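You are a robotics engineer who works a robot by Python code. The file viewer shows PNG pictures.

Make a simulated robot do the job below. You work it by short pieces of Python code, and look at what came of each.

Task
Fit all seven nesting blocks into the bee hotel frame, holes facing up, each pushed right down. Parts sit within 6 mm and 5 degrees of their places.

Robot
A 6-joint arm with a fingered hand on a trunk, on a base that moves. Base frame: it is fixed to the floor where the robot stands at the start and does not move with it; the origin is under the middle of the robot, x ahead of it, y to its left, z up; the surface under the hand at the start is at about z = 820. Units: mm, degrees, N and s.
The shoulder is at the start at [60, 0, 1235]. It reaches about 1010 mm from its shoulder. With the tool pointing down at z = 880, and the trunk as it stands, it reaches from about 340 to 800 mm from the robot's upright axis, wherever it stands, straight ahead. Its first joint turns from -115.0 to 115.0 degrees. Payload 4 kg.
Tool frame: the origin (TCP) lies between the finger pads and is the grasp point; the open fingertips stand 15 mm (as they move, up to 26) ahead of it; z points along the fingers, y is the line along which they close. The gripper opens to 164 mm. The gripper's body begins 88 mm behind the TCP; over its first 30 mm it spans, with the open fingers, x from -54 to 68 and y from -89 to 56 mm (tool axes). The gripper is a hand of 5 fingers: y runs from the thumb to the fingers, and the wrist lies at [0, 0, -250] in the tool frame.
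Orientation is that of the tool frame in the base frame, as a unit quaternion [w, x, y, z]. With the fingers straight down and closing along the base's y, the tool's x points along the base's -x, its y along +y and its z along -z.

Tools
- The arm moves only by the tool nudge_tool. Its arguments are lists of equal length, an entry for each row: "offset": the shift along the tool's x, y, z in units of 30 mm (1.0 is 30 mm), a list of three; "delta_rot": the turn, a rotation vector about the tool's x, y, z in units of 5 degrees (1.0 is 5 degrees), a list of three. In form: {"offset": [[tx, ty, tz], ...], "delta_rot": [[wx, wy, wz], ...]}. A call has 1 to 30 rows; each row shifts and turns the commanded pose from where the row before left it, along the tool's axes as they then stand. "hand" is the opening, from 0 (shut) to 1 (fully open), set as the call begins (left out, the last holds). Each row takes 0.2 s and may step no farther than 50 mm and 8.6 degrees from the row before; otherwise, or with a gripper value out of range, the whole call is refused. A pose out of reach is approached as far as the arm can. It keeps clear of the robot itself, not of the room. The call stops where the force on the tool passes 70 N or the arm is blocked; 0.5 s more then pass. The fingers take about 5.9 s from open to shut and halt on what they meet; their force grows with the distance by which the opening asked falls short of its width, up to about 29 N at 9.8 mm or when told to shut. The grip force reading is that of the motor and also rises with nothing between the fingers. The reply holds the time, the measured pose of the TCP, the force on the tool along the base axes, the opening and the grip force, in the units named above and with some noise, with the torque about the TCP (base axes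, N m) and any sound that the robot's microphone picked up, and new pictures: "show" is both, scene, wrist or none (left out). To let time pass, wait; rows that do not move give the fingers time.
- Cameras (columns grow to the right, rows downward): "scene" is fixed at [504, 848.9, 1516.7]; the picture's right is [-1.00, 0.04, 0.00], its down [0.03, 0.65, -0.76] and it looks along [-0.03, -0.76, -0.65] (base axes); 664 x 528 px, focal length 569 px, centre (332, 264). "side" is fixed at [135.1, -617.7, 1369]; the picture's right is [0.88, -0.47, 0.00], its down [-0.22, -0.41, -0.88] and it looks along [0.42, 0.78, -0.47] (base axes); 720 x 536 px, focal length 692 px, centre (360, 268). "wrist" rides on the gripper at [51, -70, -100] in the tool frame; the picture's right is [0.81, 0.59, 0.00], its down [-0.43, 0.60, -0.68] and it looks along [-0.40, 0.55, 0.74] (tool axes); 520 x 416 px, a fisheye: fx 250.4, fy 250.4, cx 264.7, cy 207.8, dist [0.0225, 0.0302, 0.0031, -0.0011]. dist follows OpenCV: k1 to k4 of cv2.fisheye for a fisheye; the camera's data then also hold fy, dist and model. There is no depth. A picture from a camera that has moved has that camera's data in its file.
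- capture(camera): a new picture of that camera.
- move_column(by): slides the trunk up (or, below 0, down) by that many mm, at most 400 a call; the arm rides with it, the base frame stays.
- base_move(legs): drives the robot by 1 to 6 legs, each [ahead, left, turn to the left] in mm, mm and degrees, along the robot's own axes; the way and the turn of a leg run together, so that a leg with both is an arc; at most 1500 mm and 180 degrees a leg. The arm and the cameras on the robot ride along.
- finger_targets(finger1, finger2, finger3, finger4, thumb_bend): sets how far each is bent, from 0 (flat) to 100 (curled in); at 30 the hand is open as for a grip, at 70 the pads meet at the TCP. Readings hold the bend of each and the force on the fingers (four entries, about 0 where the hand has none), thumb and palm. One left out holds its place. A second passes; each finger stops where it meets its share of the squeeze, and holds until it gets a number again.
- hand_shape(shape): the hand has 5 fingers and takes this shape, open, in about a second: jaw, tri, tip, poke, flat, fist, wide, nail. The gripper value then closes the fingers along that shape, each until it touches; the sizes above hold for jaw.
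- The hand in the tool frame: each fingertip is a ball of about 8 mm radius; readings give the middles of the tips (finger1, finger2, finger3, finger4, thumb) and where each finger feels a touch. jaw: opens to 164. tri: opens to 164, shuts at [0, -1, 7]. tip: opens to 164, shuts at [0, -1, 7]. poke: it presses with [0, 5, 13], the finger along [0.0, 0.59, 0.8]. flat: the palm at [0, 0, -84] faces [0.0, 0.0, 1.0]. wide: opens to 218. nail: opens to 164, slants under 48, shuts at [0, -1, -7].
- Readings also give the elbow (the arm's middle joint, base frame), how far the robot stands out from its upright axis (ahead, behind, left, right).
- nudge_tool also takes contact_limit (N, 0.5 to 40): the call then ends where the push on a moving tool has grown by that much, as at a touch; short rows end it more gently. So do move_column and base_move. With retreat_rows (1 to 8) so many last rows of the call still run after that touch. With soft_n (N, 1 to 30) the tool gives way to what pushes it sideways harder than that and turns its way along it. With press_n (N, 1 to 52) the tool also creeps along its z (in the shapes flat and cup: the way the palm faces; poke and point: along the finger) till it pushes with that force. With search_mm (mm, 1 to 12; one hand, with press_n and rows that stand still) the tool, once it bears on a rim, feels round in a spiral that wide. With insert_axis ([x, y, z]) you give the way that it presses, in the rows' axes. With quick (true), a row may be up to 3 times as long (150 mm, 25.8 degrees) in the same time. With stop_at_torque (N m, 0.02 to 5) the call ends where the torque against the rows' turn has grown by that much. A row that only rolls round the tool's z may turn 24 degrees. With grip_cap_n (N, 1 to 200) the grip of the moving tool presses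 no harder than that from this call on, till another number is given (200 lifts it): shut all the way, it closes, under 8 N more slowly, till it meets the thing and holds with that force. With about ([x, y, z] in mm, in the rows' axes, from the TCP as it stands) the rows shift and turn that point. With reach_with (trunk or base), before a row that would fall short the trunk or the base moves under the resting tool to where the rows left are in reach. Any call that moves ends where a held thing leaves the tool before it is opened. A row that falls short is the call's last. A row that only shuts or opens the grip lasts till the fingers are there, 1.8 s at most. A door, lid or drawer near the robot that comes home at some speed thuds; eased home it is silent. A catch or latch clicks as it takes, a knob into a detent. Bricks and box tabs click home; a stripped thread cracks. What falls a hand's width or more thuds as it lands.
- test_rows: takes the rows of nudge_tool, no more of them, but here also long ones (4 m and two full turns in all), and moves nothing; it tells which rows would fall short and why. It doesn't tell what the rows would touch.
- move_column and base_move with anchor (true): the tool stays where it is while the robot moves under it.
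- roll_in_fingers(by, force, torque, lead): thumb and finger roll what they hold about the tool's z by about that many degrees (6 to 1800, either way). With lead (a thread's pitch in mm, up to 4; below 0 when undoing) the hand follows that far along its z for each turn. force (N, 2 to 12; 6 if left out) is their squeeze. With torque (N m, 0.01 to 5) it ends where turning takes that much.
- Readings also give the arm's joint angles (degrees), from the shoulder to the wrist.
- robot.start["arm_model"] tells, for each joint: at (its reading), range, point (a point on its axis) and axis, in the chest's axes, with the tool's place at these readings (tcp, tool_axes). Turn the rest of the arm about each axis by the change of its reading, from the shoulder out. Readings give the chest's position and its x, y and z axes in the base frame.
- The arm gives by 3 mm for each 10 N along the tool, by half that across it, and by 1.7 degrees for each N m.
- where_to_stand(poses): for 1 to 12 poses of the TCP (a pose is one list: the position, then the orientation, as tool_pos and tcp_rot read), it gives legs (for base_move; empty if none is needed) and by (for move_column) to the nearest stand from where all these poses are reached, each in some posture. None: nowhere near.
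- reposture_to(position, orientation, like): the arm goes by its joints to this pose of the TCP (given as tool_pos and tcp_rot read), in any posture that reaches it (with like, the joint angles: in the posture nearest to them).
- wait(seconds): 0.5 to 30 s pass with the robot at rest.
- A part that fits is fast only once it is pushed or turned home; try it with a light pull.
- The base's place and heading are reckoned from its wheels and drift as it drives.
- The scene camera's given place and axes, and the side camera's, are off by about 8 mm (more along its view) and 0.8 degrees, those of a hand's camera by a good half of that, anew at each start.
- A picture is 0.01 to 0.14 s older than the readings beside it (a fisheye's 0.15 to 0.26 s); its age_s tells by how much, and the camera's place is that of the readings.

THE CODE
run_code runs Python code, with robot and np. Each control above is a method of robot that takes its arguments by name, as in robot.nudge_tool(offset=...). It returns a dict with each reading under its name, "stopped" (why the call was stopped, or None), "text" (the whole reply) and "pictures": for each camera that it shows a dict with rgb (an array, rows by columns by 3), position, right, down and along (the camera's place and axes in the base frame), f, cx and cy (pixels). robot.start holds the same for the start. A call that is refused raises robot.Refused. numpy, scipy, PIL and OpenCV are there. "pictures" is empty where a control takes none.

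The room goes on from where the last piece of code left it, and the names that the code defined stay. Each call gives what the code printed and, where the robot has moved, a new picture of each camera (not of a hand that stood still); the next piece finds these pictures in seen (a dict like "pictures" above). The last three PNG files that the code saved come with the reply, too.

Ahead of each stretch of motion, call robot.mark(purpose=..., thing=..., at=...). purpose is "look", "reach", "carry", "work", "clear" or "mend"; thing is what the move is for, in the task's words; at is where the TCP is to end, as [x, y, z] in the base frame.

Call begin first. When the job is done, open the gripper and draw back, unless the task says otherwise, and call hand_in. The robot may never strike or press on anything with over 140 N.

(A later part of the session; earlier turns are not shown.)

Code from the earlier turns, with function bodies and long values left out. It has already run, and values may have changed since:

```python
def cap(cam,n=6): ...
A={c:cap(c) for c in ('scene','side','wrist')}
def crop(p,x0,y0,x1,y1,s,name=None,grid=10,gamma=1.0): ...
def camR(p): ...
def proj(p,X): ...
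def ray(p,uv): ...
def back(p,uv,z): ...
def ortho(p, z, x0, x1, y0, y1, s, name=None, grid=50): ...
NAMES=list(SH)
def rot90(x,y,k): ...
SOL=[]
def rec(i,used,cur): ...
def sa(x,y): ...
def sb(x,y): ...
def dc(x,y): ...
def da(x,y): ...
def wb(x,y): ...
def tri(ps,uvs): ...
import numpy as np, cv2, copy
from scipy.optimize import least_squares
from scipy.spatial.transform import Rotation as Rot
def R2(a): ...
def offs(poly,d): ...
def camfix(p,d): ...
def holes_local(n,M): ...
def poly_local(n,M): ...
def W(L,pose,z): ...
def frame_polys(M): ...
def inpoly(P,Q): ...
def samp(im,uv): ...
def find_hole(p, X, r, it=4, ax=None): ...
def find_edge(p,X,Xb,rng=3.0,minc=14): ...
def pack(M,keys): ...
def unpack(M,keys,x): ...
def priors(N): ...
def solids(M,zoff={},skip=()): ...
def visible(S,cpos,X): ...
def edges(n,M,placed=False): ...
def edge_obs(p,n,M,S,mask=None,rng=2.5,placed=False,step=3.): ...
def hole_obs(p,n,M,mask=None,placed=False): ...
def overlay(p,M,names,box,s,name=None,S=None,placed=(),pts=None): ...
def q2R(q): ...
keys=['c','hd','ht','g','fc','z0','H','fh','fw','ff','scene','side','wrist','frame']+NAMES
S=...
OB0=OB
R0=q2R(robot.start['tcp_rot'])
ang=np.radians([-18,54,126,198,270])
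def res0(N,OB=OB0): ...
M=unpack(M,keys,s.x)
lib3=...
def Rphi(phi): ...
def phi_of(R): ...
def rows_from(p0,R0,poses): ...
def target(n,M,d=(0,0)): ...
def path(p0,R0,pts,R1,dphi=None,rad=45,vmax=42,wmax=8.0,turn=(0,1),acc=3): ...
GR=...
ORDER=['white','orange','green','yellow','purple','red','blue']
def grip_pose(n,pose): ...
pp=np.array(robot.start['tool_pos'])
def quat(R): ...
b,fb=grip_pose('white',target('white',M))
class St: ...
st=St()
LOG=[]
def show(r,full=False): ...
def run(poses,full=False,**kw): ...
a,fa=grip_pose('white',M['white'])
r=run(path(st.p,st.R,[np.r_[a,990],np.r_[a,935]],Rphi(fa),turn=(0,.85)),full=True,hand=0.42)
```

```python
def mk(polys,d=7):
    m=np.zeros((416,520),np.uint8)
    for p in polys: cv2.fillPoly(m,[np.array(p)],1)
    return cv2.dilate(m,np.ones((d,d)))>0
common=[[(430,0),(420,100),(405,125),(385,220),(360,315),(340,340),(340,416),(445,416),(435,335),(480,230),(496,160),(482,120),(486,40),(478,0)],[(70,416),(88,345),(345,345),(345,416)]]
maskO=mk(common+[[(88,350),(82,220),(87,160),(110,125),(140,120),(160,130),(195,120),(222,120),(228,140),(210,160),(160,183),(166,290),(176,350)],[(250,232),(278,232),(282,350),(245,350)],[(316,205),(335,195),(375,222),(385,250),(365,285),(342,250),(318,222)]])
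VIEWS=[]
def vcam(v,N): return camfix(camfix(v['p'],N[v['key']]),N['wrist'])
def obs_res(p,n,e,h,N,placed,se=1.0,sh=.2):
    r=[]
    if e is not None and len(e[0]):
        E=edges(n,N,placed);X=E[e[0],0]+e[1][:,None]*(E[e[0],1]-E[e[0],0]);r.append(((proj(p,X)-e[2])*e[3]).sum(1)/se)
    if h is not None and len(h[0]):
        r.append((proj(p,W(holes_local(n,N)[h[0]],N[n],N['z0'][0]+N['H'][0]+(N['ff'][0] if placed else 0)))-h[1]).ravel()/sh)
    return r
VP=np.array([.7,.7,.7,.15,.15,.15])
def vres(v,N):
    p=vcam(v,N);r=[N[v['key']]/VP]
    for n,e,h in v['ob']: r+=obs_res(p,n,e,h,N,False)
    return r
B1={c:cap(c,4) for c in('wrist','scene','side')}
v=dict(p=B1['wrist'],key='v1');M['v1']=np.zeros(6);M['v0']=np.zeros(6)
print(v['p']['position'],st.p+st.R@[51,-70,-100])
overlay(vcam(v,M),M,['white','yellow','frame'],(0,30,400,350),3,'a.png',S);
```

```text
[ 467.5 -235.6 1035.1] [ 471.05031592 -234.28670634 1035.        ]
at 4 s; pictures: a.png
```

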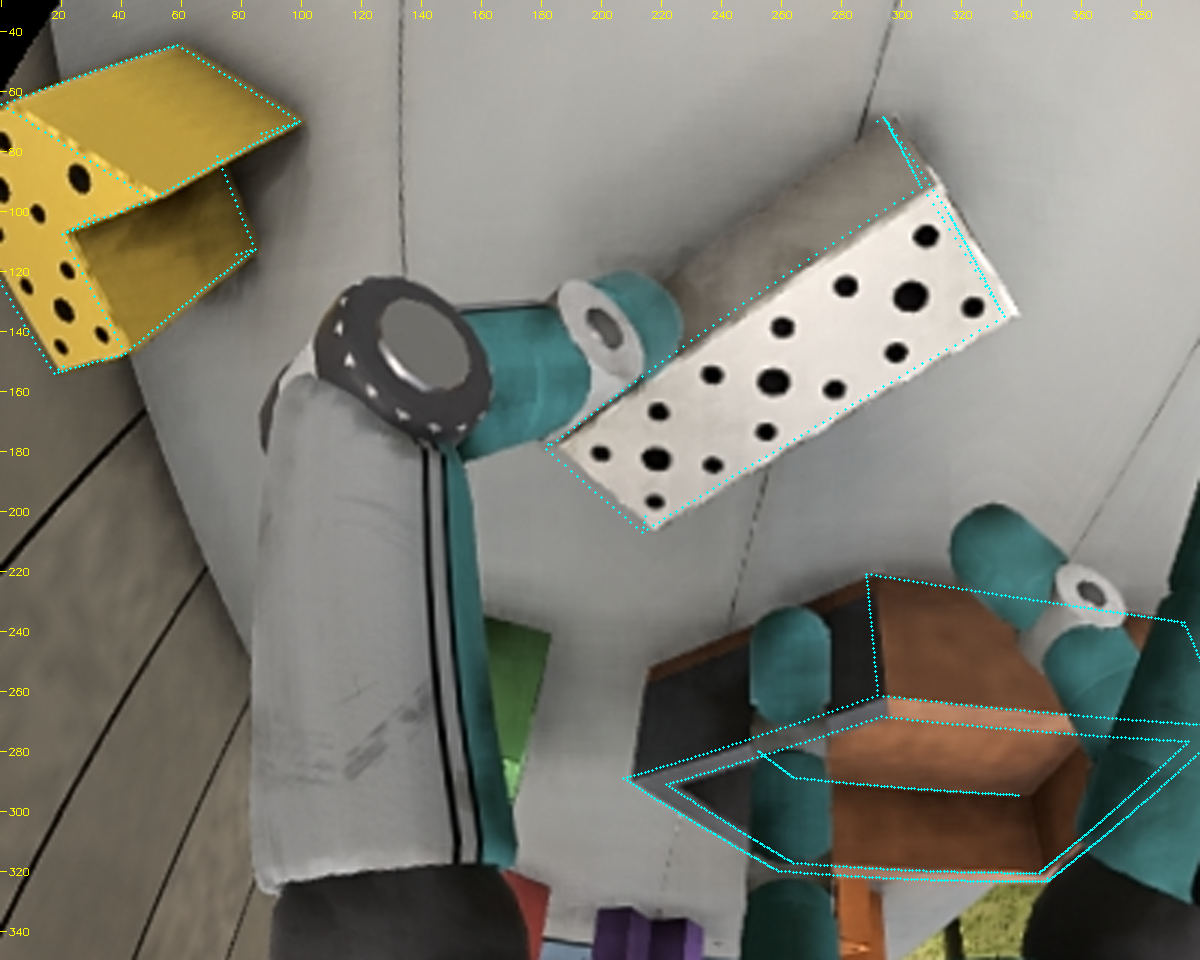

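```python
def tipl(r,z=6.7): return np.c_[r*np.cos(ang),r*np.sin(ang),np.full(5,z)]
v0=dict(p=A['wrist'],key='v0',ob=[(n,e,h) for cn,n,e,h in OB0 if cn=='wrist']);OBs=[o for o in OB0 if o[0]!='wrist']
VIEWS=[v0,v]
WT=[(tipl(42.7)[2],(263,245.3)),(tipl(42.7)[1],(331.5,213)),(tipl(42.7)[4],(208,139)),(tipl(89.7)[2],(263.3,280.5))]
def BA(extra=[]):
    global M
    ks=keys+[x['key'] for x in VIEWS]
    def f(x):
        N=unpack(M,ks,x);r=res0(N,OBs)
        for w in VIEWS: r+=vres(w,N)
        pc=camfix(CAMT,N['wrist']);r+=[(proj(pc,X)-u)/1.0 for X,u in WT]
        return np.concatenate(r)
    s=least_squares(f,pack(M,ks),loss='soft_l1',x_scale='jac');M=unpack(M,ks,s.x)
    return s,unpack(M,ks,np.sqrt(np.diag(np.linalg.inv(s.jac.T@s.jac))))
e=np.radians(42.5);al=np.array([-np.sin(e)*np.sin(np.radians(36)),np.sin(e)*np.cos(np.radians(36)),np.cos(e)]);ri=np.array([np.cos(np.radians(36)),np.sin(np.radians(36)),0])
CAMT=dict(A['wrist']);CAMT.update(position=np.array([51.,-70.2,-100]),right=ri,along=al,down=np.cross(al,ri))
print(camR(CAMT),camR(A['wrist'])@Rphi(90),camR(B1['wrist'])@q2R(st.last['tcp_rot']))
M['v1'][0]=-1.5
for it in range(2):
    p=vcam(v,M);v['ob']=[(n,edge_obs(p,n,M,S,maskO,rng=2.5-it),None if n=='frame' else hole_obs(p,n,M,maskO)) for n in('white','yellow','frame')]
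    s,sd=BA()
for k in M: print(k,M[k].round(2),sd[k].round(2))
print([ (len(x),x.std().round(2)) for x in vres(v,M)],s.fun[-8:].round(1))
overlay(vcam(v,M),M,['white','yellow','frame'],(0,30,400,350),3,'a.png',S,pts=proj(camfix(CAMT,M['wrist']),tipl(42.7)));
```

```text
[[ 0.80901699  0.58778525  0.        ]
 [-0.43336075  0.5964699  -0.67559021]
 [-0.39710196  0.54656396  0.73727734]] [[ 8.086e-01  5.883e-01 -6.000e-04]
 [-4.339e-01  5.957e-01 -6.760e-01]
 [-3.973e-01  5.468e-01  7.369e-01]] [[ 0.80919656  0.58759018 -0.00127245]
 [-0.43335079  0.59522407 -0.67675569]
 [-0.39685275  0.54809852  0.73627373]]
c [35.69] [0.09]
hd [9.71] [0.03]
ht [5.95] [0.08]
g [0.57] [0.04]
fc [0.78] [0.14]
fw [13.01] [0.15]
z0 [822.82] [0.86]
H [68.03] [0.23]
fh [59.79] [0.23]
ff [8.41] [0.29]
scene [ 2.27  2.86 -2.95  0.04 -0.86 -0.18] [2.24 1.08 2.48 0.03 0.11 0.1 ]
side [-5.23 -0.72  1.09 -0.09  0.08  0.18] [1.73 0.55 1.75 0.02 0.13 0.07]
wrist [ 1.59 -1.48 -0.55  0.09  0.12 -0.22] [0.53 0.46 0.74 0.11 0.14 0.15]
green [ 599.49   29.9  -111.77] [0.45 0.66 0.16]
orange [467.38 292.96 -49.97] [0.87 1.14 0.17]
purple [604.02 446.54 -70.91] [1.27 1.47 0.18]
red [691.62 353.84 -50.05] [1.15 1.32 0.33]
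blue [ 411.55  459.38 -107.92] [1.27 1.53 0.31]
yellow [ 664.31 -221.54  -85.65] [0.7  0.75 0.18]
white [ 471.79 -149.96   36.45] [0.44 0.56 0.15]
frame [ 378.13   81.91 -102.87] [0.52 0.79 0.16]
v1 [-2.07  0.2  -0.17 -0.03  0.02 -0.08] [0.63 0.55 0.56 0.11 0.11 0.12]
v0 [ 0.89 -0.11 -0.5   0.09  0.01  0.02] [0.59 0.51 0.58 0.11 0.11 0.11]
[(6, np.float64(1.09)), (93, np.float64(0.7)), (30, np.float64(0.38)), (128, np.float64(0.55)), (14, np.float64(0.29)), (121, np.float64(0.35))] [ 0.  -0.8 -1.1 -0.6  0.8  1.1  0.3  0. ]
at 4 s; pictures: a.png
```

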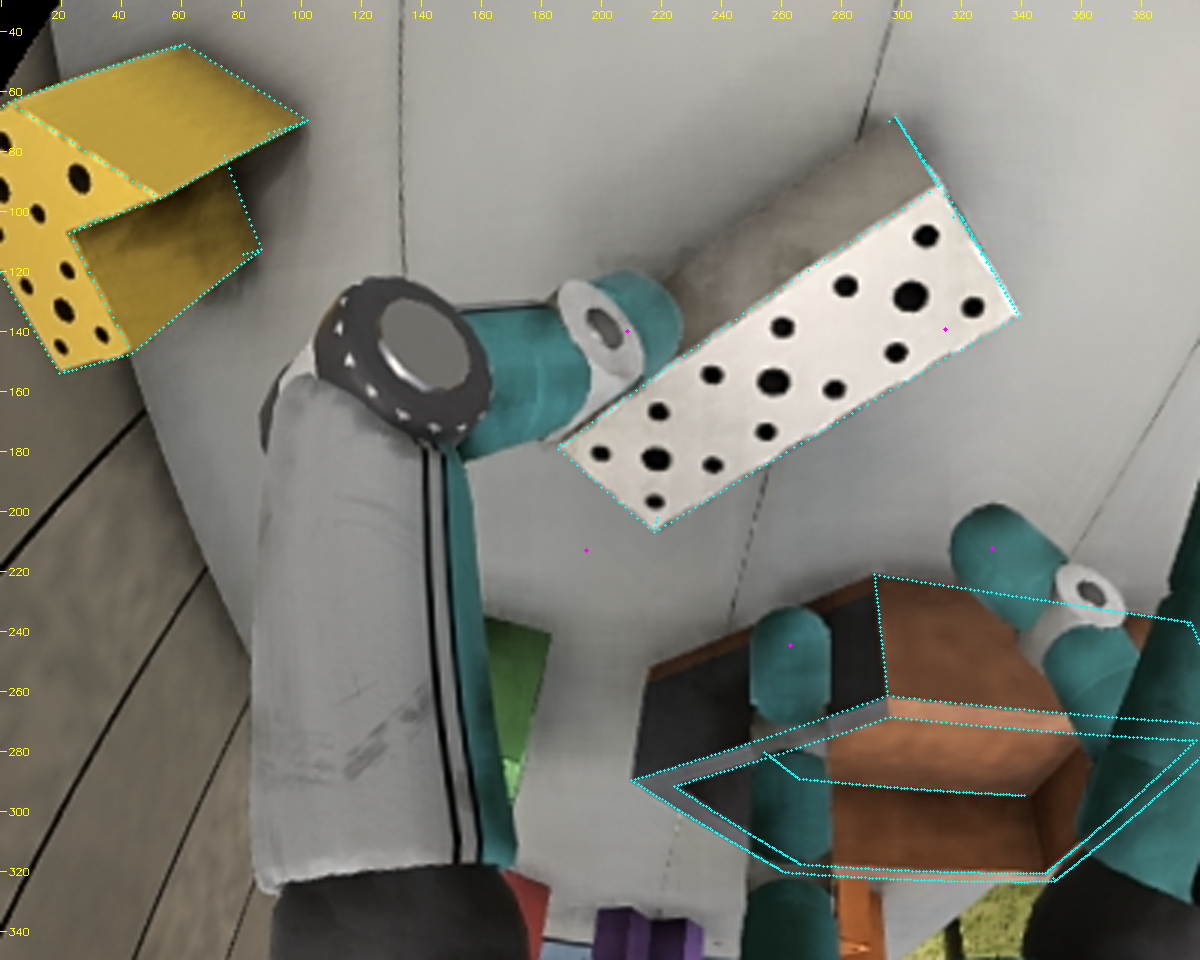

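```python
lib4=r'''
def wcam(p,R,rgb=None):
    c=camfix(CAMT,M['wrist']);q=dict(c);q['position']=p+R@c['position']
    for k in('right','down','along'): q[k]=R@c[k]
    if rgb is not None: q['rgb']=rgb
    return q
def dpose(p,R,x): return p+x[:3],Rot.from_rotvec(np.radians(x[3:6])).as_matrix()@R
PLACED={}
def locate(img,names,mask,skip=(),rng0=4,extra=None):
    x=np.zeros(6);S=solids(M,PLACED,skip)+(extra or [])
    for it,rng in enumerate((rng0,2.5,1.5)):
        p=wcam(*dpose(st.p,st.R,x),img)
        ob=[(n,edge_obs(p,n,M,S,mask,rng=rng,placed=n in PLACED),None if n=='frame' else hole_obs(p,n,M,mask,n in PLACED)) for n in names]
        def f(x):
            p=wcam(*dpose(st.p,st.R,x));r=[x/[2,2,2,.25,.25,.5]]
            for n,e,h in ob: r+=obs_res(p,n,e,h,M,n in PLACED)
            return np.concatenate(r)
        s=least_squares(f,x,loss='soft_l1');x=s.x
    sd=np.sqrt(np.diag(np.linalg.inv(s.jac.T@s.jac)))
    print('locate d',x.round(2),'sd',sd.round(2),'n',len(s.fun),'rms',s.fun.std().round(2))
    return dpose(st.p,st.R,x)
def Rz(a): return Rot.from_euler('z',a,degrees=True).as_matrix()
def inhand(img,n,t0,Q0,mask):
    # pose of the block's top (origin cell) in the tool frame
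    c=wcam(np.zeros(3),np.eye(3),img);L=holes_local(n,M);L3=np.c_[L[:,:2],np.zeros(len(L))];t,Q=t0,Q0
    for it in range(3):
        ii=[];U=[]
        for i in range(len(L)):
            X=t+Q@L3[i];u=proj(c,X).round().astype(int)
            if not(0<=u[0]<520 and 0<=u[1]<416) or mask[u[1],u[0]]: continue
            h=find_hole(c,X,L[i,2],ax=Q.T[:2],it=6)
            if h is not None: ii.append(i);U.append(h[0])
        U=np.array(U)
        def f(x):
            a,B=dpose(t0,Q0,x);return np.r_[(proj(c,a+L3[ii]@B.T)-U).ravel()/.12,x/[5,5,5,3,3,5]]
        s=least_squares(f,np.zeros(6),loss='soft_l1');t,Q=dpose(t0,Q0,s.x)
    sd=np.sqrt(np.diag(np.linalg.inv(s.jac.T@s.jac)))
    print('inhand',n,len(ii),'holes rms px',(s.fun[:-6].std()*.12).round(2),'d',s.x.round(2),'sd',sd.round(2),'t',t.round(2),'tilt',np.degrees(Q[:2,2]).round(2))
    return t,Q
def held_overlay(img,n,t,Q,name,box=(100,60,420,340),s=3,world=None,names=(),S=None):
    c=wcam(np.zeros(3),np.eye(3),img);P=poly_local(n,M);pts=[]
    for i in range(len(P)):
        for u in np.linspace(0,1,14):
            pts.append(np.r_[P[i-1]+u*(P[i]-P[i-1]),0]);pts.append(np.r_[P[i],-u*M['H'][0]])
        for u in np.linspace(0,1,7): pts.append(np.r_[P[i-1]+u*(P[i]-P[i-1]),-M['H'][0]])
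    pts+=[np.r_[h[:2],0] for h in holes_local(n,M)]
    return overlay(c if world is None else wcam(*world,img),M,names,box,s,name,S,placed=PLACED,pts=proj(c,t+np.array(pts)@Q.T))
'''
exec(lib4)
st.p,st.R=locate(B1['wrist']['rgb'],['white','yellow','frame'],maskO)
ztop=M['z0'][0]+M['H'][0];zwall=M['z0'][0]+M['fh'][0];zin=ztop+M['ff'][0];print(ztop,zwall,zin)
a,fa=grip_pose('white',M['white'])
r=run(path(st.p,st.R,[np.r_[a,ztop-1.2]],Rphi(fa),vmax=24,acc=2),hand=0.36)
r=run([(st.p,st.R)],hand=0.0,grip_cap_n=18,full=True)
```

```text
locate d [-1.72 -0.72  0.78  0.23  0.32 -0.23] sd [0.07 0.07 0.14 0.05 0.06 0.03] n 419 rms 0.52
890.8445279794823 882.608397785655 899.2591873200286
t 4.6 stop None pos [471.4, -148.3, 888.6] phi 126.73 err [ 1.2 -0.5 -1. ] [ 0.18 -0.18  0.27] F [0.1, 0.9, -0.2] M [0.01, -0.02, 0.0] w 58.4 ff [0.0, 0.1, 0.0, 0.0, 0.0, 0.0]
    joints allow a turn about the tool's z of: [320.0, -20.0]
t 6.3 stop None pos [471.3, -148.2, 888.4] phi 126.73 err [ 1.1 -0.4 -1.2] [ 0.18 -0.18  0.27] F [1.0, 0.8, 0.1] M [0.0, -0.01, 0.02] w 35.8 ff [0.0, 8.7, 8.4, 0.0, 17.2, 0.1]
t: 6.3
tool_pos: [471.3, -148.2, 888.4]
tcp_rot: [0.002, -0.315, 0.949, 0.001]
force: [1.0, 0.8, 0.1]
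mean force: [-0.02, 0.12, 0.03]
moment: [0.0, -0.01, 0.02]
width: 35.8
finger_force: 17.7
shape: tri
bend: [16.0, 63.0, 63.0, 16.0, 61.0]
finger forces: [0.0, 8.7, 8.4, 0.0, 17.2, 0.1]
fingertips: [[100.3, -32.9, -0.7], [12.5, 19.7, 5.8], [-13.0, 19.7, 5.6], [-100.2, -33.2, -0.5], [0.4, -25.2, 6.5]]
touch: [-, [13.2, 15.0, 6.4], [-13.0, 15.6, 5.3], -, [-0.6, -19.8, 6.2]]
joint angles: [20.0, 36.3, 0.0, 120.7, 0.5, 22.8, -147.3]
elbow: [287.9, -80.6, 1497.8]
joints allow a turn about the tool's z of: [320.0, -20.0]
trunk travel left (down, up): [-763.0, 227.0]
robot x, y, heading: [-0.3, 2.9, -0.2]
stands out: [584.0, 308.0, 308.0, 308.0]
chest position: [1.4, 0.5, 1235.2]
chest axes: [[1.0, 0.0, -0.0015], [0.0, 1.0, -0.0002], [0.0015, 0.0002, 1.0]]
at 6 s; pictures: scene, wrist, side
```

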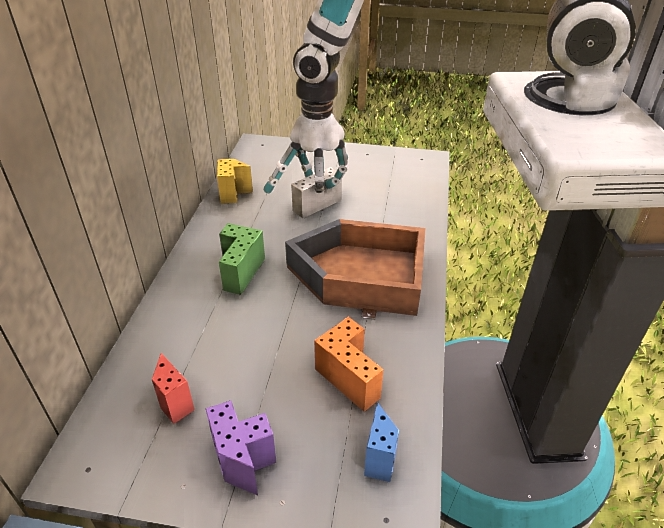

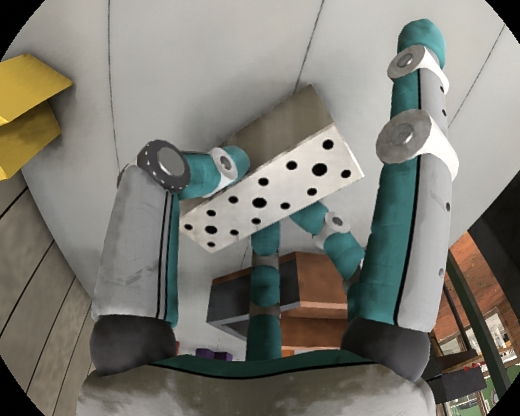

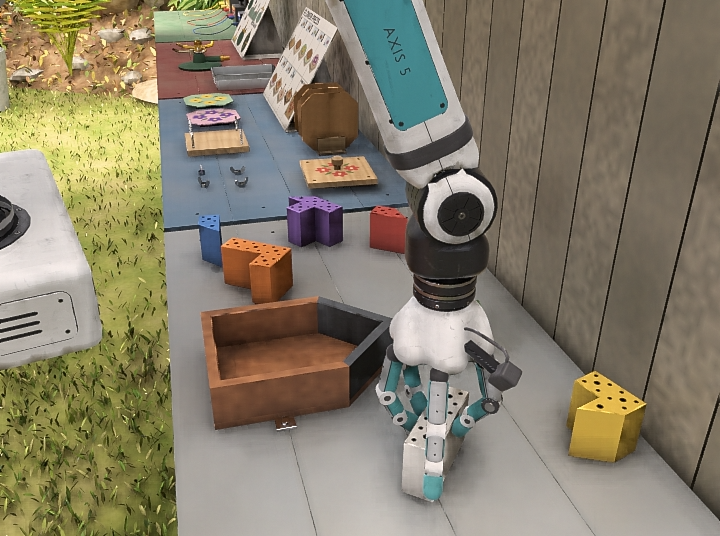

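```python
commonC=[[(400,25),(385,60),(385,110),(373,140),(375,170),(345,300),(338,340),(338,416),(440,416),(430,335),(450,240),(462,170),(448,120),(448,50),(435,18),(415,16)],[(70,416),(88,345),(345,345),(345,416)]]
maskC=mk(commonC+[[(88,350),(100,230),(117,175),(140,150),(160,138),(182,152),(215,147),(240,145),(251,160),(240,178),(205,197),(180,200),(180,350)],[(250,228),(279,220),(282,350),(245,350)],[(290,214),(320,200),(348,215),(365,250),(350,295),(325,260),(315,240)]],5)
def nominal_hold(n):
    Q=st.R.T@Rz(M[n][2]);t=st.R.T@(np.r_[M[n][:2],ztop]-st.p);return t,Q
im=cap('wrist',3)['rgb'];t,Q=inhand(im,'white',*nominal_hold('white'),maskC)
held_overlay(im,'white',t,Q,'a.png')
def tool_for(n,t,Q,d,z,dth=0):
    T=target(n,M,d);R=Rz(T[2]+dth)@Q.T;return np.r_[T[:2],z]-R@t,R
pb,Rb=tool_for('white',t,Q,(5,6),zwall+68+10)
print(pb,phi_of(Rb))
robot.mark(purpose='carry',thing='white nesting block',at=tool_for('white',t,Q,(0,0),zin)[0].round(1).tolist())
r=robot.move_column(by=65);st.p=st.p+[0,0,65];show(r,True)
PP=path(st.p,st.R,[st.p+[-15,35,25],np.r_[pb[:2]+[12,-25],980],pb],Rb)
print(robot.test_rows(**rows_from(st.p,st.R,PP))['text'])
```

```text
inhand white 15 holes rms px 0.04 d [-0.13  0.14 -0.22 -0.22  0.03  0.1 ] sd [0.04 0.07 0.09 0.18 0.1  0.07] t [-0.13 -2.56 -1.42] tilt [-0.03 -0.22]
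[332.13134542 105.45843455 959.18108259] 167.22575826158175
t 7.7 stop None pos [471.2, -148.3, 953.0] phi 126.73 err [ 1.  -0.5 -1.6] [ 0.18 -0.18  0.27] F [-0.1, -0.1, -1.1] M [0.03, 0.0, -0.02] w 35.0 ff [0.1, 10.0, 9.3, 0.0, 19.2, 0.0]
t: 7.7
tool_pos: [471.2, -148.3, 953.0]
tcp_rot: [0.002, -0.315, 0.949, 0.001]
force: [-0.1, -0.1, -1.1]
moment: [0.03, 0.0, -0.02]
width: 35.0
finger_force: 17.7
shape: tri
bend: [24.0, 63.0, 63.0, 26.0, 61.0]
finger forces: [0.1, 10.0, 9.3, 0.0, 19.2, 0.0]
fingertips: [[92.9, -30.5, 4.8], [13.4, 18.5, 6.4], [-12.8, 19.9, 6.7], [-91.4, -29.2, 5.6], [0.5, -26.5, 6.2]]
touch: [-, [12.6, 14.4, 5.7], [-13.1, 14.2, 5.7], -, [0.4, -21.1, 6.1]]
joint angles: [20.1, 36.4, 0.0, 120.7, 0.4, 22.7, -147.3]
elbow: [285.7, -84.6, 1563.5]
trunk travel left (down, up): [-828.0, 162.0]
robot x, y, heading: [-0.3, 2.9, -0.2]
stands out: [572.0, 308.0, 308.0, 308.0]
chest position: [1.7, 0.0, 1300.3]
chest axes: [[1.0, 0.0, -0.0016], [0.0, 1.0, -0.0002], [0.0016, 0.0002, 1.0]]
every row is in reach
fingertips at the last pose, as now bent (base frame): [[340.0, 7.0, 953.0], [309.0, 96.0, 950.0], [315.0, 121.0, 950.0], [379.0, 187.0, 952.0], [356.0, 99.0, 951.0]]
at 8 s; pictures: scene, wrist, side, a.png
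```

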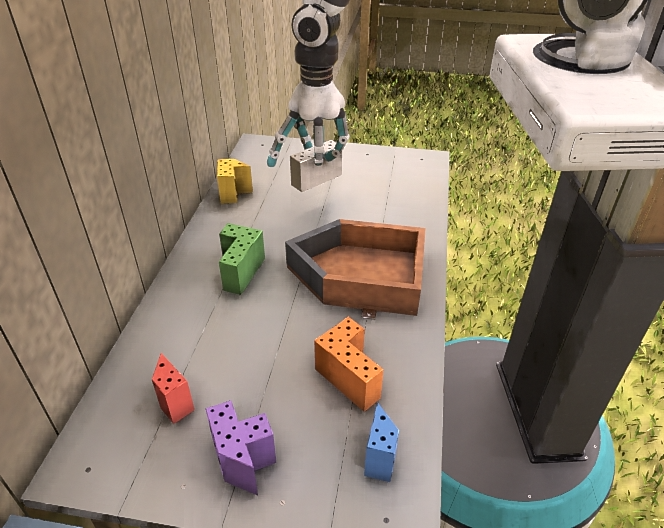

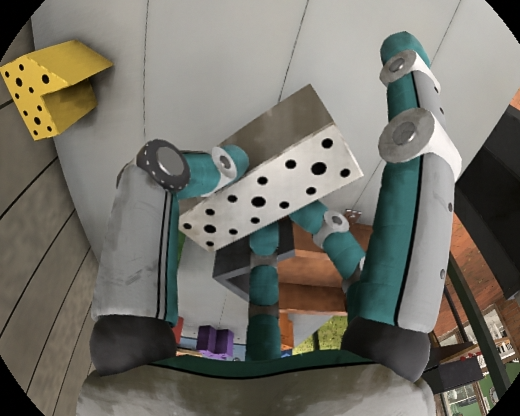

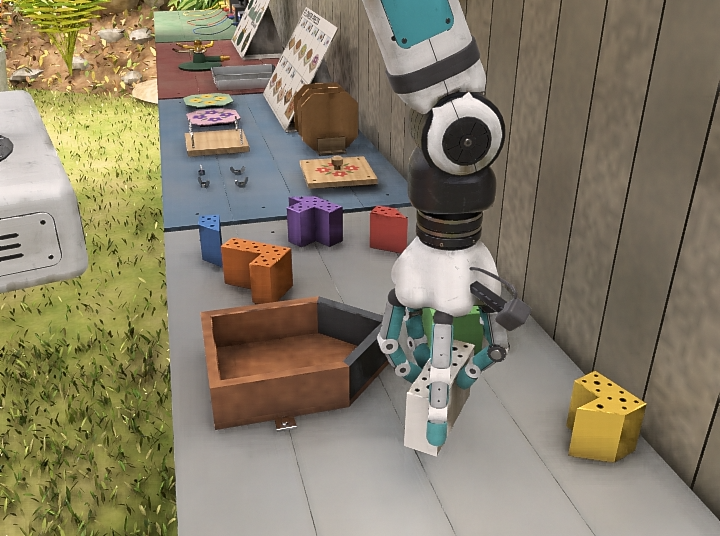

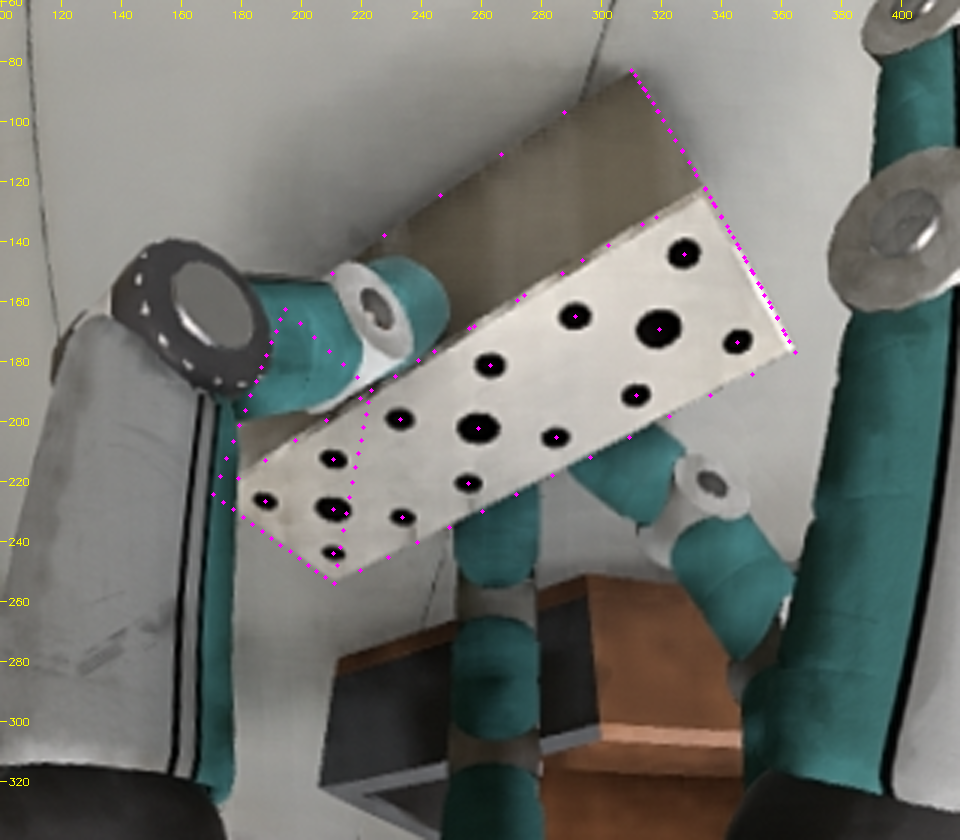

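```python
r=run(PP,full=True)
im=cap('wrist',3)['rgb'];t,Q=inhand(im,'white',t,Q,maskC)
held_overlay(im,'white',t,Q,'a.png',box=(0,0,520,416),s=2,world=(st.p,st.R),names=['frame'],S=solids(M,PLACED,['white']));
```

```text
t 9.2 stop stopped in row 6: the held thing left the tool; the commanded pose is now the measured one pos [387.7, 3.9, 977.6] phi 151.34 err [  55.6 -101.6   18.4] [ -0.44  -0.46 -15.89] F [-0.1, 0.4, -0.9] M [-0.02, 0.02, 0.02] w 18.1 ff [0.0, 0.0, 0.0, 0.1, 0.1, 0.1]
t: 9.2
tool_pos: [387.7, 3.9, 977.6]
tcp_rot: [0.002, -0.51, 0.86, -0.007]
force: [-0.1, 0.4, -0.9]
moment: [-0.02, 0.02, 0.02]
width: 18.1
finger_force: 0.1
shape: tri
bend: [5.0, 65.0, 65.0, 8.0, 65.0]
finger forces: [0.0, 0.0, 0.0, 0.1, 0.1, 0.1]
fingertips: [[111.2, -35.6, -9.2], [11.0, 13.7, 6.7], [-10.9, 14.1, 7.0], [-110.3, -35.1, -9.4], [0.1, -18.8, 6.4]]
joint angles: [-1.0, 23.7, 0.0, 140.6, -2.0, 15.1, -148.4]
elbow: [236.4, 3.7, 1607.6]
joints allow a turn about the tool's z of: [320.0, -20.0]
trunk travel left (down, up): [-828.0, 162.0]
robot x, y, heading: [-0.3, 2.9, -0.2]
stands out: [486.0, 308.0, 308.0, 308.0]
chest position: [0.5, 1.4, 1299.8]
chest axes: [[1.0, -0.0001, -0.0007], [0.0001, 1.0, -0.0016], [0.0007, 0.0016, 1.0]]
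heard: thud
stopped in row 6: the held thing left the tool; the commanded pose is now the measured one
inhand white 4 holes rms px 3.66 d [  5.11  -6.67 -11.19  56.69  10.88 -40.47] sd [0.15 0.24 0.36 0.49 0.17 0.23] t [  4.98  -9.23 -12.61] tilt [ 9.12 46.75]
at 10 s; pictures: scene, wrist, side, a.png
```

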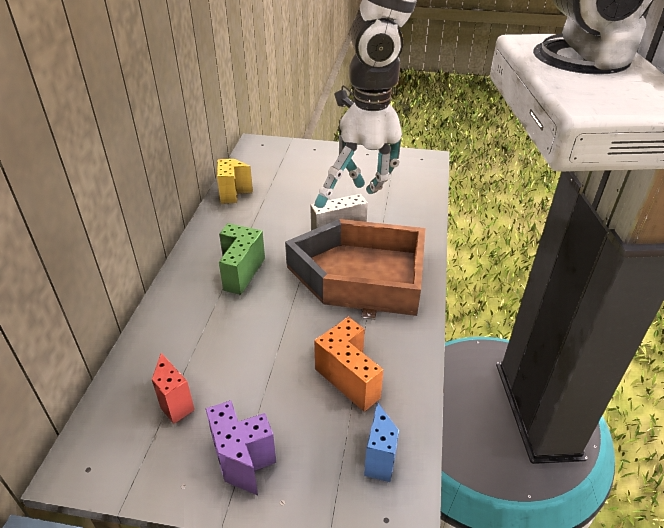

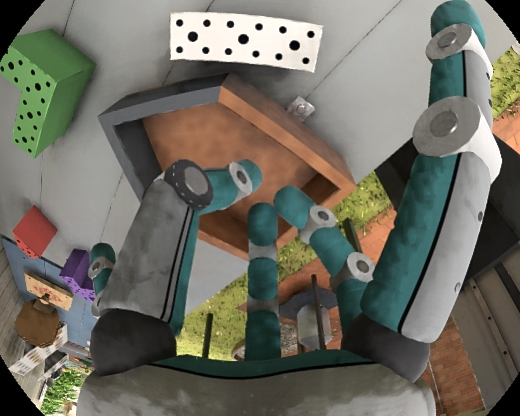

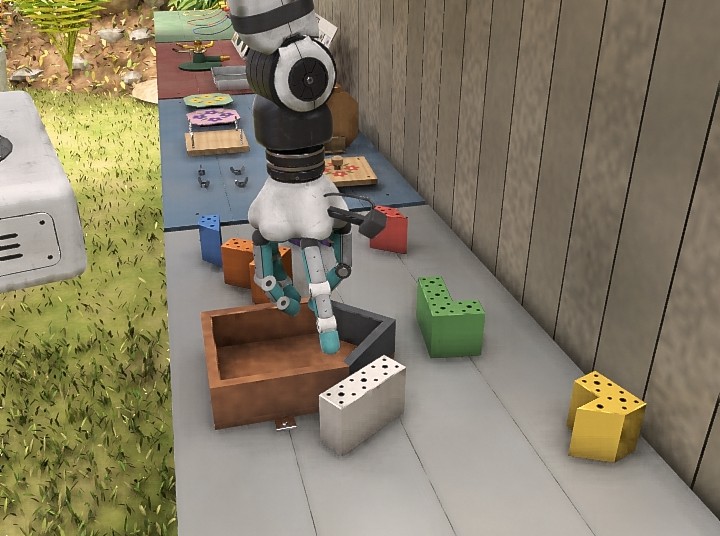

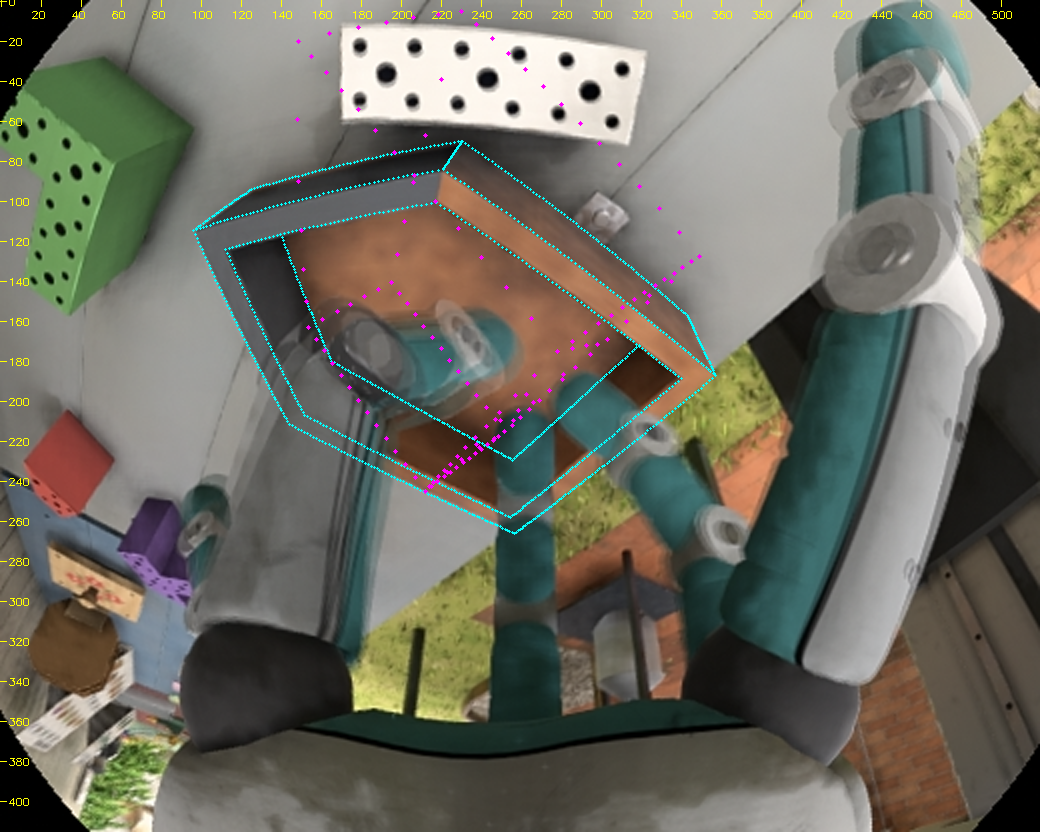

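```python
B={c:cap(c,4) for c in('scene','side','wrist')}
ps={cn:camfix(B[cn],M[cn]) for cn in('scene','side')}
maskS=mk(common+[[(88,350),(88,245),(115,240),(150,180),(175,155),(215,165),(250,155),(275,180),(295,180),(335,205),(378,260),(365,330),(245,350),(245,215),(205,225),(182,350)]])
print(st.p,phi_of(st.R))
st.p,st.R=locate(B['wrist']['rgb'],['frame','green'],maskS,skip=['white'])
pw=wcam(st.p,st.R,B['wrist']['rgb'])
X=back(pw,[(193,37),(243.5,39),(294.5,45.5)],ztop);print(X)
M['white0']=M['white'].copy()
M['white']=np.r_[X[1,:2],np.degrees(np.arctan2(*(X[0]-X[2])[1::-1]))]
def refit(n,cams,placed=False,free_z=False,upd=True):
    N=dict(M);x=np.r_[M[n],0]
    def mkN(x):
        N=dict(M);N[n]=x[:3];N['z0']=M['z0']+x[3];return N
    for it in range(2):
        N=mkN(x);ob=[(p,hole_obs(p,n,N,m,placed)) for p,m in cams]
        def f(x):
            N=mkN(x);r=[(x[:3]-M[n])/5,x[3:]/(10 if free_z else .01)]
            for p,h in ob: r+=obs_res(p,n,None,h,N,placed)
            return np.concatenate(r)
        s=least_squares(f,x,loss='soft_l1');x=s.x
    print(n,'holes',[len(h[0]) for p,h in ob],'pose',x.round(2),'moved',(x[:3]-M[n]).round(2),'rms',s.fun.std().round(2))
    if upd: M[n]=x[:3]
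    return x
refit('white',[(pw,None),(ps['side'],None)],free_z=True)
for n in NAMES: refit(n,[(ps['scene'],None),(ps['side'],None)],upd=False)
print(W(poly_local('white',M),M['white'],0).round(1),W(frame_polys(M)[1],M['frame'],0).round(1))
overlay(pw,M,['white','frame','green'],(0,0,520,416),2,'a.png',solids(M));
```

```text
[387.7   3.9 977.6] 151.33934670470742
locate d [ 0.45 -1.03  1.21  0.22  0.2  -0.31] sd [0.27 0.22 0.32 0.09 0.08 0.04] n 342 rms 0.54
[[465.30959865 -47.40429556 890.84452798]
 [431.54298961 -58.80967825 890.84452798]
 [397.58433639 -69.60805527 890.84452798]]
white holes [15, 15] pose [ 4.3199e+02 -5.8870e+01  1.7940e+01  2.1000e-01] moved [ 0.45 -0.06 -0.21] rms 0.26
green holes [20, 20] pose [ 599.49   29.96 -111.78    0.  ] moved [-0.    0.06 -0.01] rms 0.24
orange holes [20, 9] pose [467.37 292.88 -50.01   0.  ] moved [-0.01 -0.08 -0.04] rms 1.66
purple holes [16, 0] pose [604.03 446.52 -70.95  -0.  ] moved [ 0.02 -0.02 -0.03] rms 0.15
red holes [6, 4] pose [691.61 353.84 -50.11  -0.  ] moved [-0.01  0.01 -0.06] rms 0.32
blue holes [6, 6] pose [ 411.61  459.37 -108.09    0.  ] moved [ 0.06 -0.01 -0.16] rms 0.41
yellow holes [11, 11] pose [ 664.33 -221.55  -85.58    0.  ] moved [ 0.02 -0.01  0.08] rms 0.38
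white holes [12, 15] pose [432.16 -58.76  17.93   0.  ] moved [ 0.17  0.11 -0.01] rms 0.43
[[477.1 -26.1   0. ]
 [376.3 -58.7   0. ]
 [386.9 -91.6   0. ]
 [487.7 -59.    0. ]] [[314.1 183.9   0. ]
 [276.1  17.9   0. ]
 [434.3 -18.3   0. ]
 [536.3  45.8   0. ]
 [472.3 147.8   0. ]]
at 10 s; pictures: a.png
```

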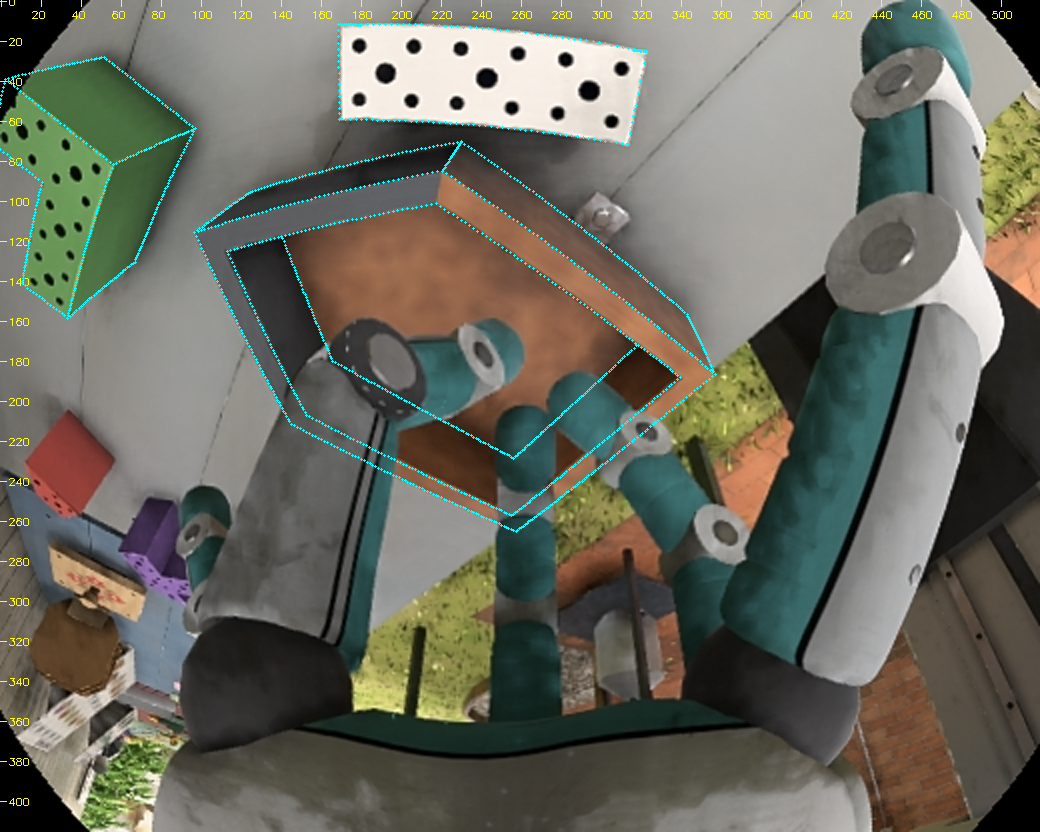

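```python
GR['white']=((-23,0),90)
a,fa=grip_pose('white',M['white']);zg=ztop-5.5
robot.mark(purpose='mend',thing='white nesting block',at=[*a.round(1).tolist(),round(zg,1)])
r=run(path(st.p,st.R,[np.r_[a,950],np.r_[a,912]],Rphi(fa),vmax=30,turn=(0,.85)),hand=0.31,grip_cap_n=200,full=True)
im=cap('wrist',3)['rgb']
st.p,st.R=locate(im,['white','frame','green'],maskO|maskC)
overlay(wcam(st.p,st.R,im),M,['white','frame','green'],(0,0,520,416),2,'a.png',solids(M));
```

```text
t 11.9 stop None pos [408.1, -61.7, 913.3] phi 108.42 err [-1.2  1.7  1.3] [-0.13  0.1   0.48] F [0.8, 0.8, -0.4] M [0.01, -0.03, 0.0] w 50.3 ff [0.0, 0.0, 0.0, 0.0, 0.0, 0.0]
t: 11.9
tool_pos: [408.1, -61.7, 913.3]
tcp_rot: [-0.001, -0.16, 0.987, -0.001]
force: [0.8, 0.8, -0.4]
moment: [0.01, -0.03, 0.0]
width: 50.3
finger_force: 0.2
shape: tri
bend: [0.0, 58.0, 58.0, 0.0, 58.0]
finger forces: [0.0, 0.0, 0.0, 0.0, 0.0, 0.0]
fingertips: [[112.6, -37.4, -11.5], [19.5, 27.0, 6.8], [-20.3, 27.2, 5.6], [-113.2, -35.6, -10.7], [0.0, -34.0, 7.2]]
joint angles: [10.2, 37.8, 0.0, 132.6, 0.2, 9.6, -118.8]
elbow: [301.2, -41.3, 1554.8]
joints allow a turn about the tool's z of: [290.0, -50.0]
trunk travel left (down, up): [-828.0, 162.0]
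robot x, y, heading: [-0.3, 2.9, -0.2]
stands out: [538.0, 308.0, 308.0, 308.0]
chest position: [1.2, 0.8, 1299.6]
chest axes: [[1.0, 0.0, -0.0013], [0.0, 1.0, -0.0006], [0.0013, 0.0006, 1.0]]
locate d [0.01 0.97 1.5  0.25 0.05 0.42] sd [0.07 0.14 0.21 0.07 0.1  0.06] n 237 rms 0.51
at 12 s; pictures: scene, wrist, side, a.png
```

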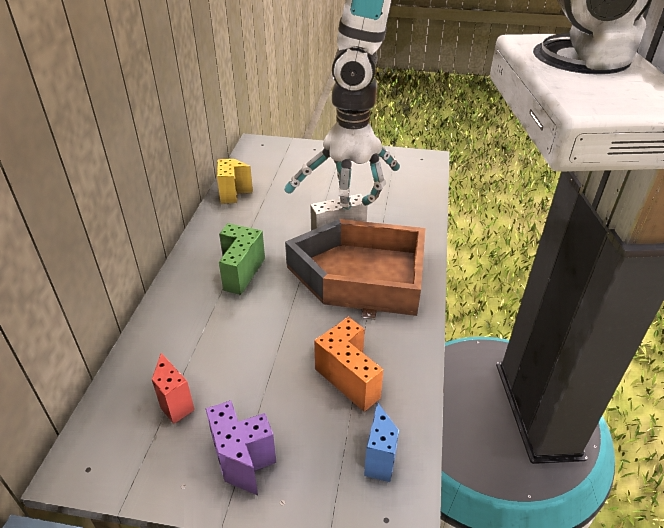

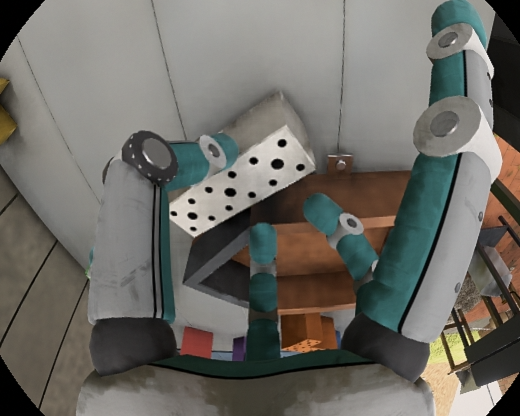

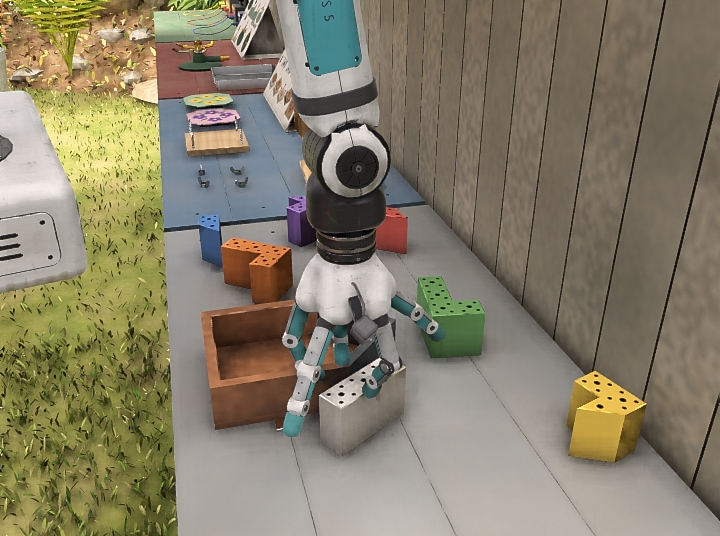

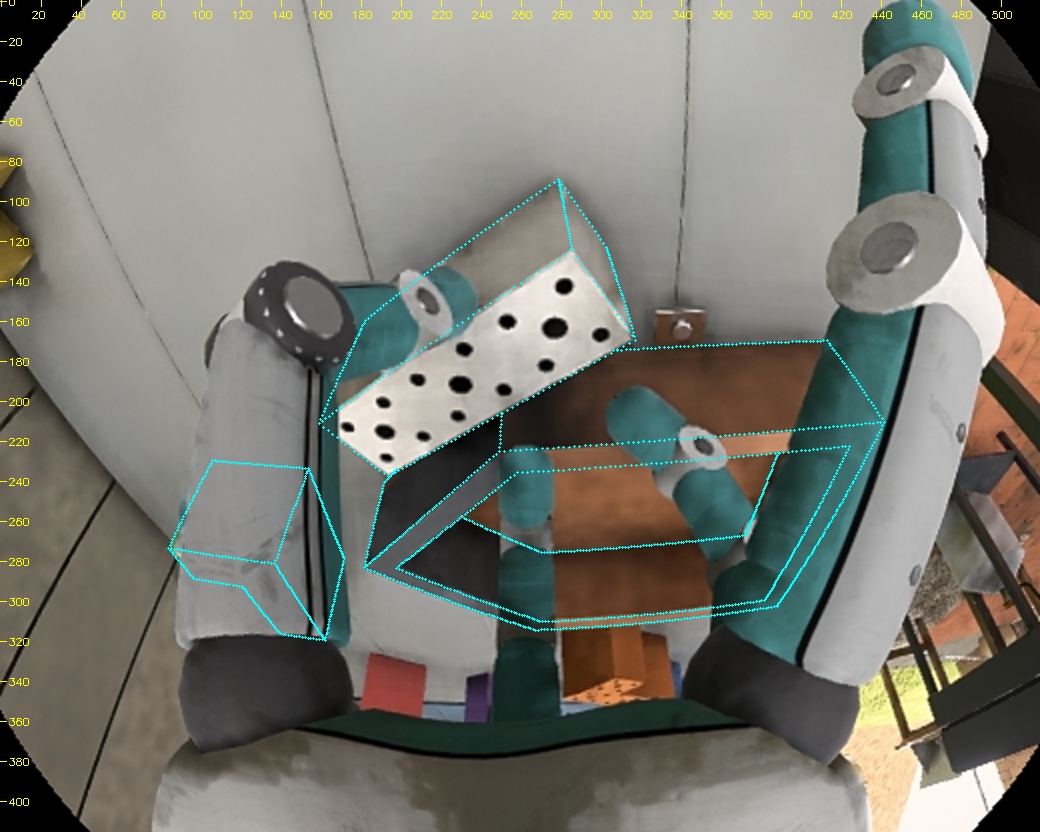

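```python
r=run(path(st.p,st.R,[np.r_[a,zg]],Rphi(fa),vmax=10,acc=1),contact_limit=5)
if not r['stopped']:
    r=run([(st.p,st.R)],hand=0.0,full=True)
    im=cap('wrist',3)['rgb'];t,Q=inhand(im,'white',*nominal_hold('white'),maskC)
    held_overlay(im,'white',t,Q,'a.png')
```

```text
t 13.3 stop None pos [409.4, -63.5, 883.7] phi 108.06 err [ 0.1 -0.1 -1.6] [-0.02  0.11  0.12] F [0.1, 0.2, -0.5] M [0.05, 0.02, 0.05] w 50.3 ff [0.0, 0.1, 0.1, 0.0, 0.0, 0.1]
    joints allow a turn about the tool's z of: [290.0, -60.0]
t 14.8 stop None pos [409.4, -63.6, 884.0] phi 108.06 err [ 0.1 -0.2 -1.3] [-0.66 -0.22  0.12] F [-0.5, 0.8, -1.2] M [0.03, 0.0, -0.02] w 36.1 ff [0.0, 14.3, 13.6, 0.1, 28.0, 0.0]
t: 14.8
tool_pos: [409.4, -63.6, 884.0]
tcp_rot: [0.001, -0.157, 0.988, -0.006]
force: [-0.5, 0.8, -1.2]
mean force: [-0.05, -0.07, 0.12]
moment: [0.03, 0.0, -0.02]
width: 36.1
finger_force: 29.0
shape: tri
bend: [15.0, 63.0, 63.0, 15.0, 62.0]
finger forces: [0.0, 14.3, 13.6, 0.1, 28.0, 0.0]
fingertips: [[103.1, -33.0, -3.9], [11.2, 20.9, 5.3], [-12.3, 21.3, 5.3], [-102.2, -33.5, -3.4], [-0.5, -24.0, 5.5]]
touch: [-, [11.9, 15.8, 4.3], [-12.1, 15.8, 4.6], -, [0.2, -19.1, 5.9]]
joint angles: [10.0, 43.0, 0.0, 130.8, -4.8, 5.8, -113.2]
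elbow: [324.4, -47.7, 1530.5]
joints allow a turn about the tool's z of: [290.0, -60.0]
trunk travel left (down, up): [-828.0, 162.0]
robot x, y, heading: [-0.3, 2.9, -0.2]
stands out: [528.0, 308.0, 308.0, 308.0]
chest position: [1.4, 0.7, 1299.6]
chest axes: [[1.0, 0.0, -0.0014], [0.0, 1.0, -0.0005], [0.0014, 0.0005, 1.0]]
inhand white 9 holes rms px 0.06 d [-0.44  0.75 -1.31 -1.3   1.06  0.38] sd [0.14 0.14 0.2  0.34 0.17 0.09] t [-23.44  -1.95  -6.81] tilt [-1.06 -1.31]
at 15 s; pictures: scene, wrist, side, a.png
```

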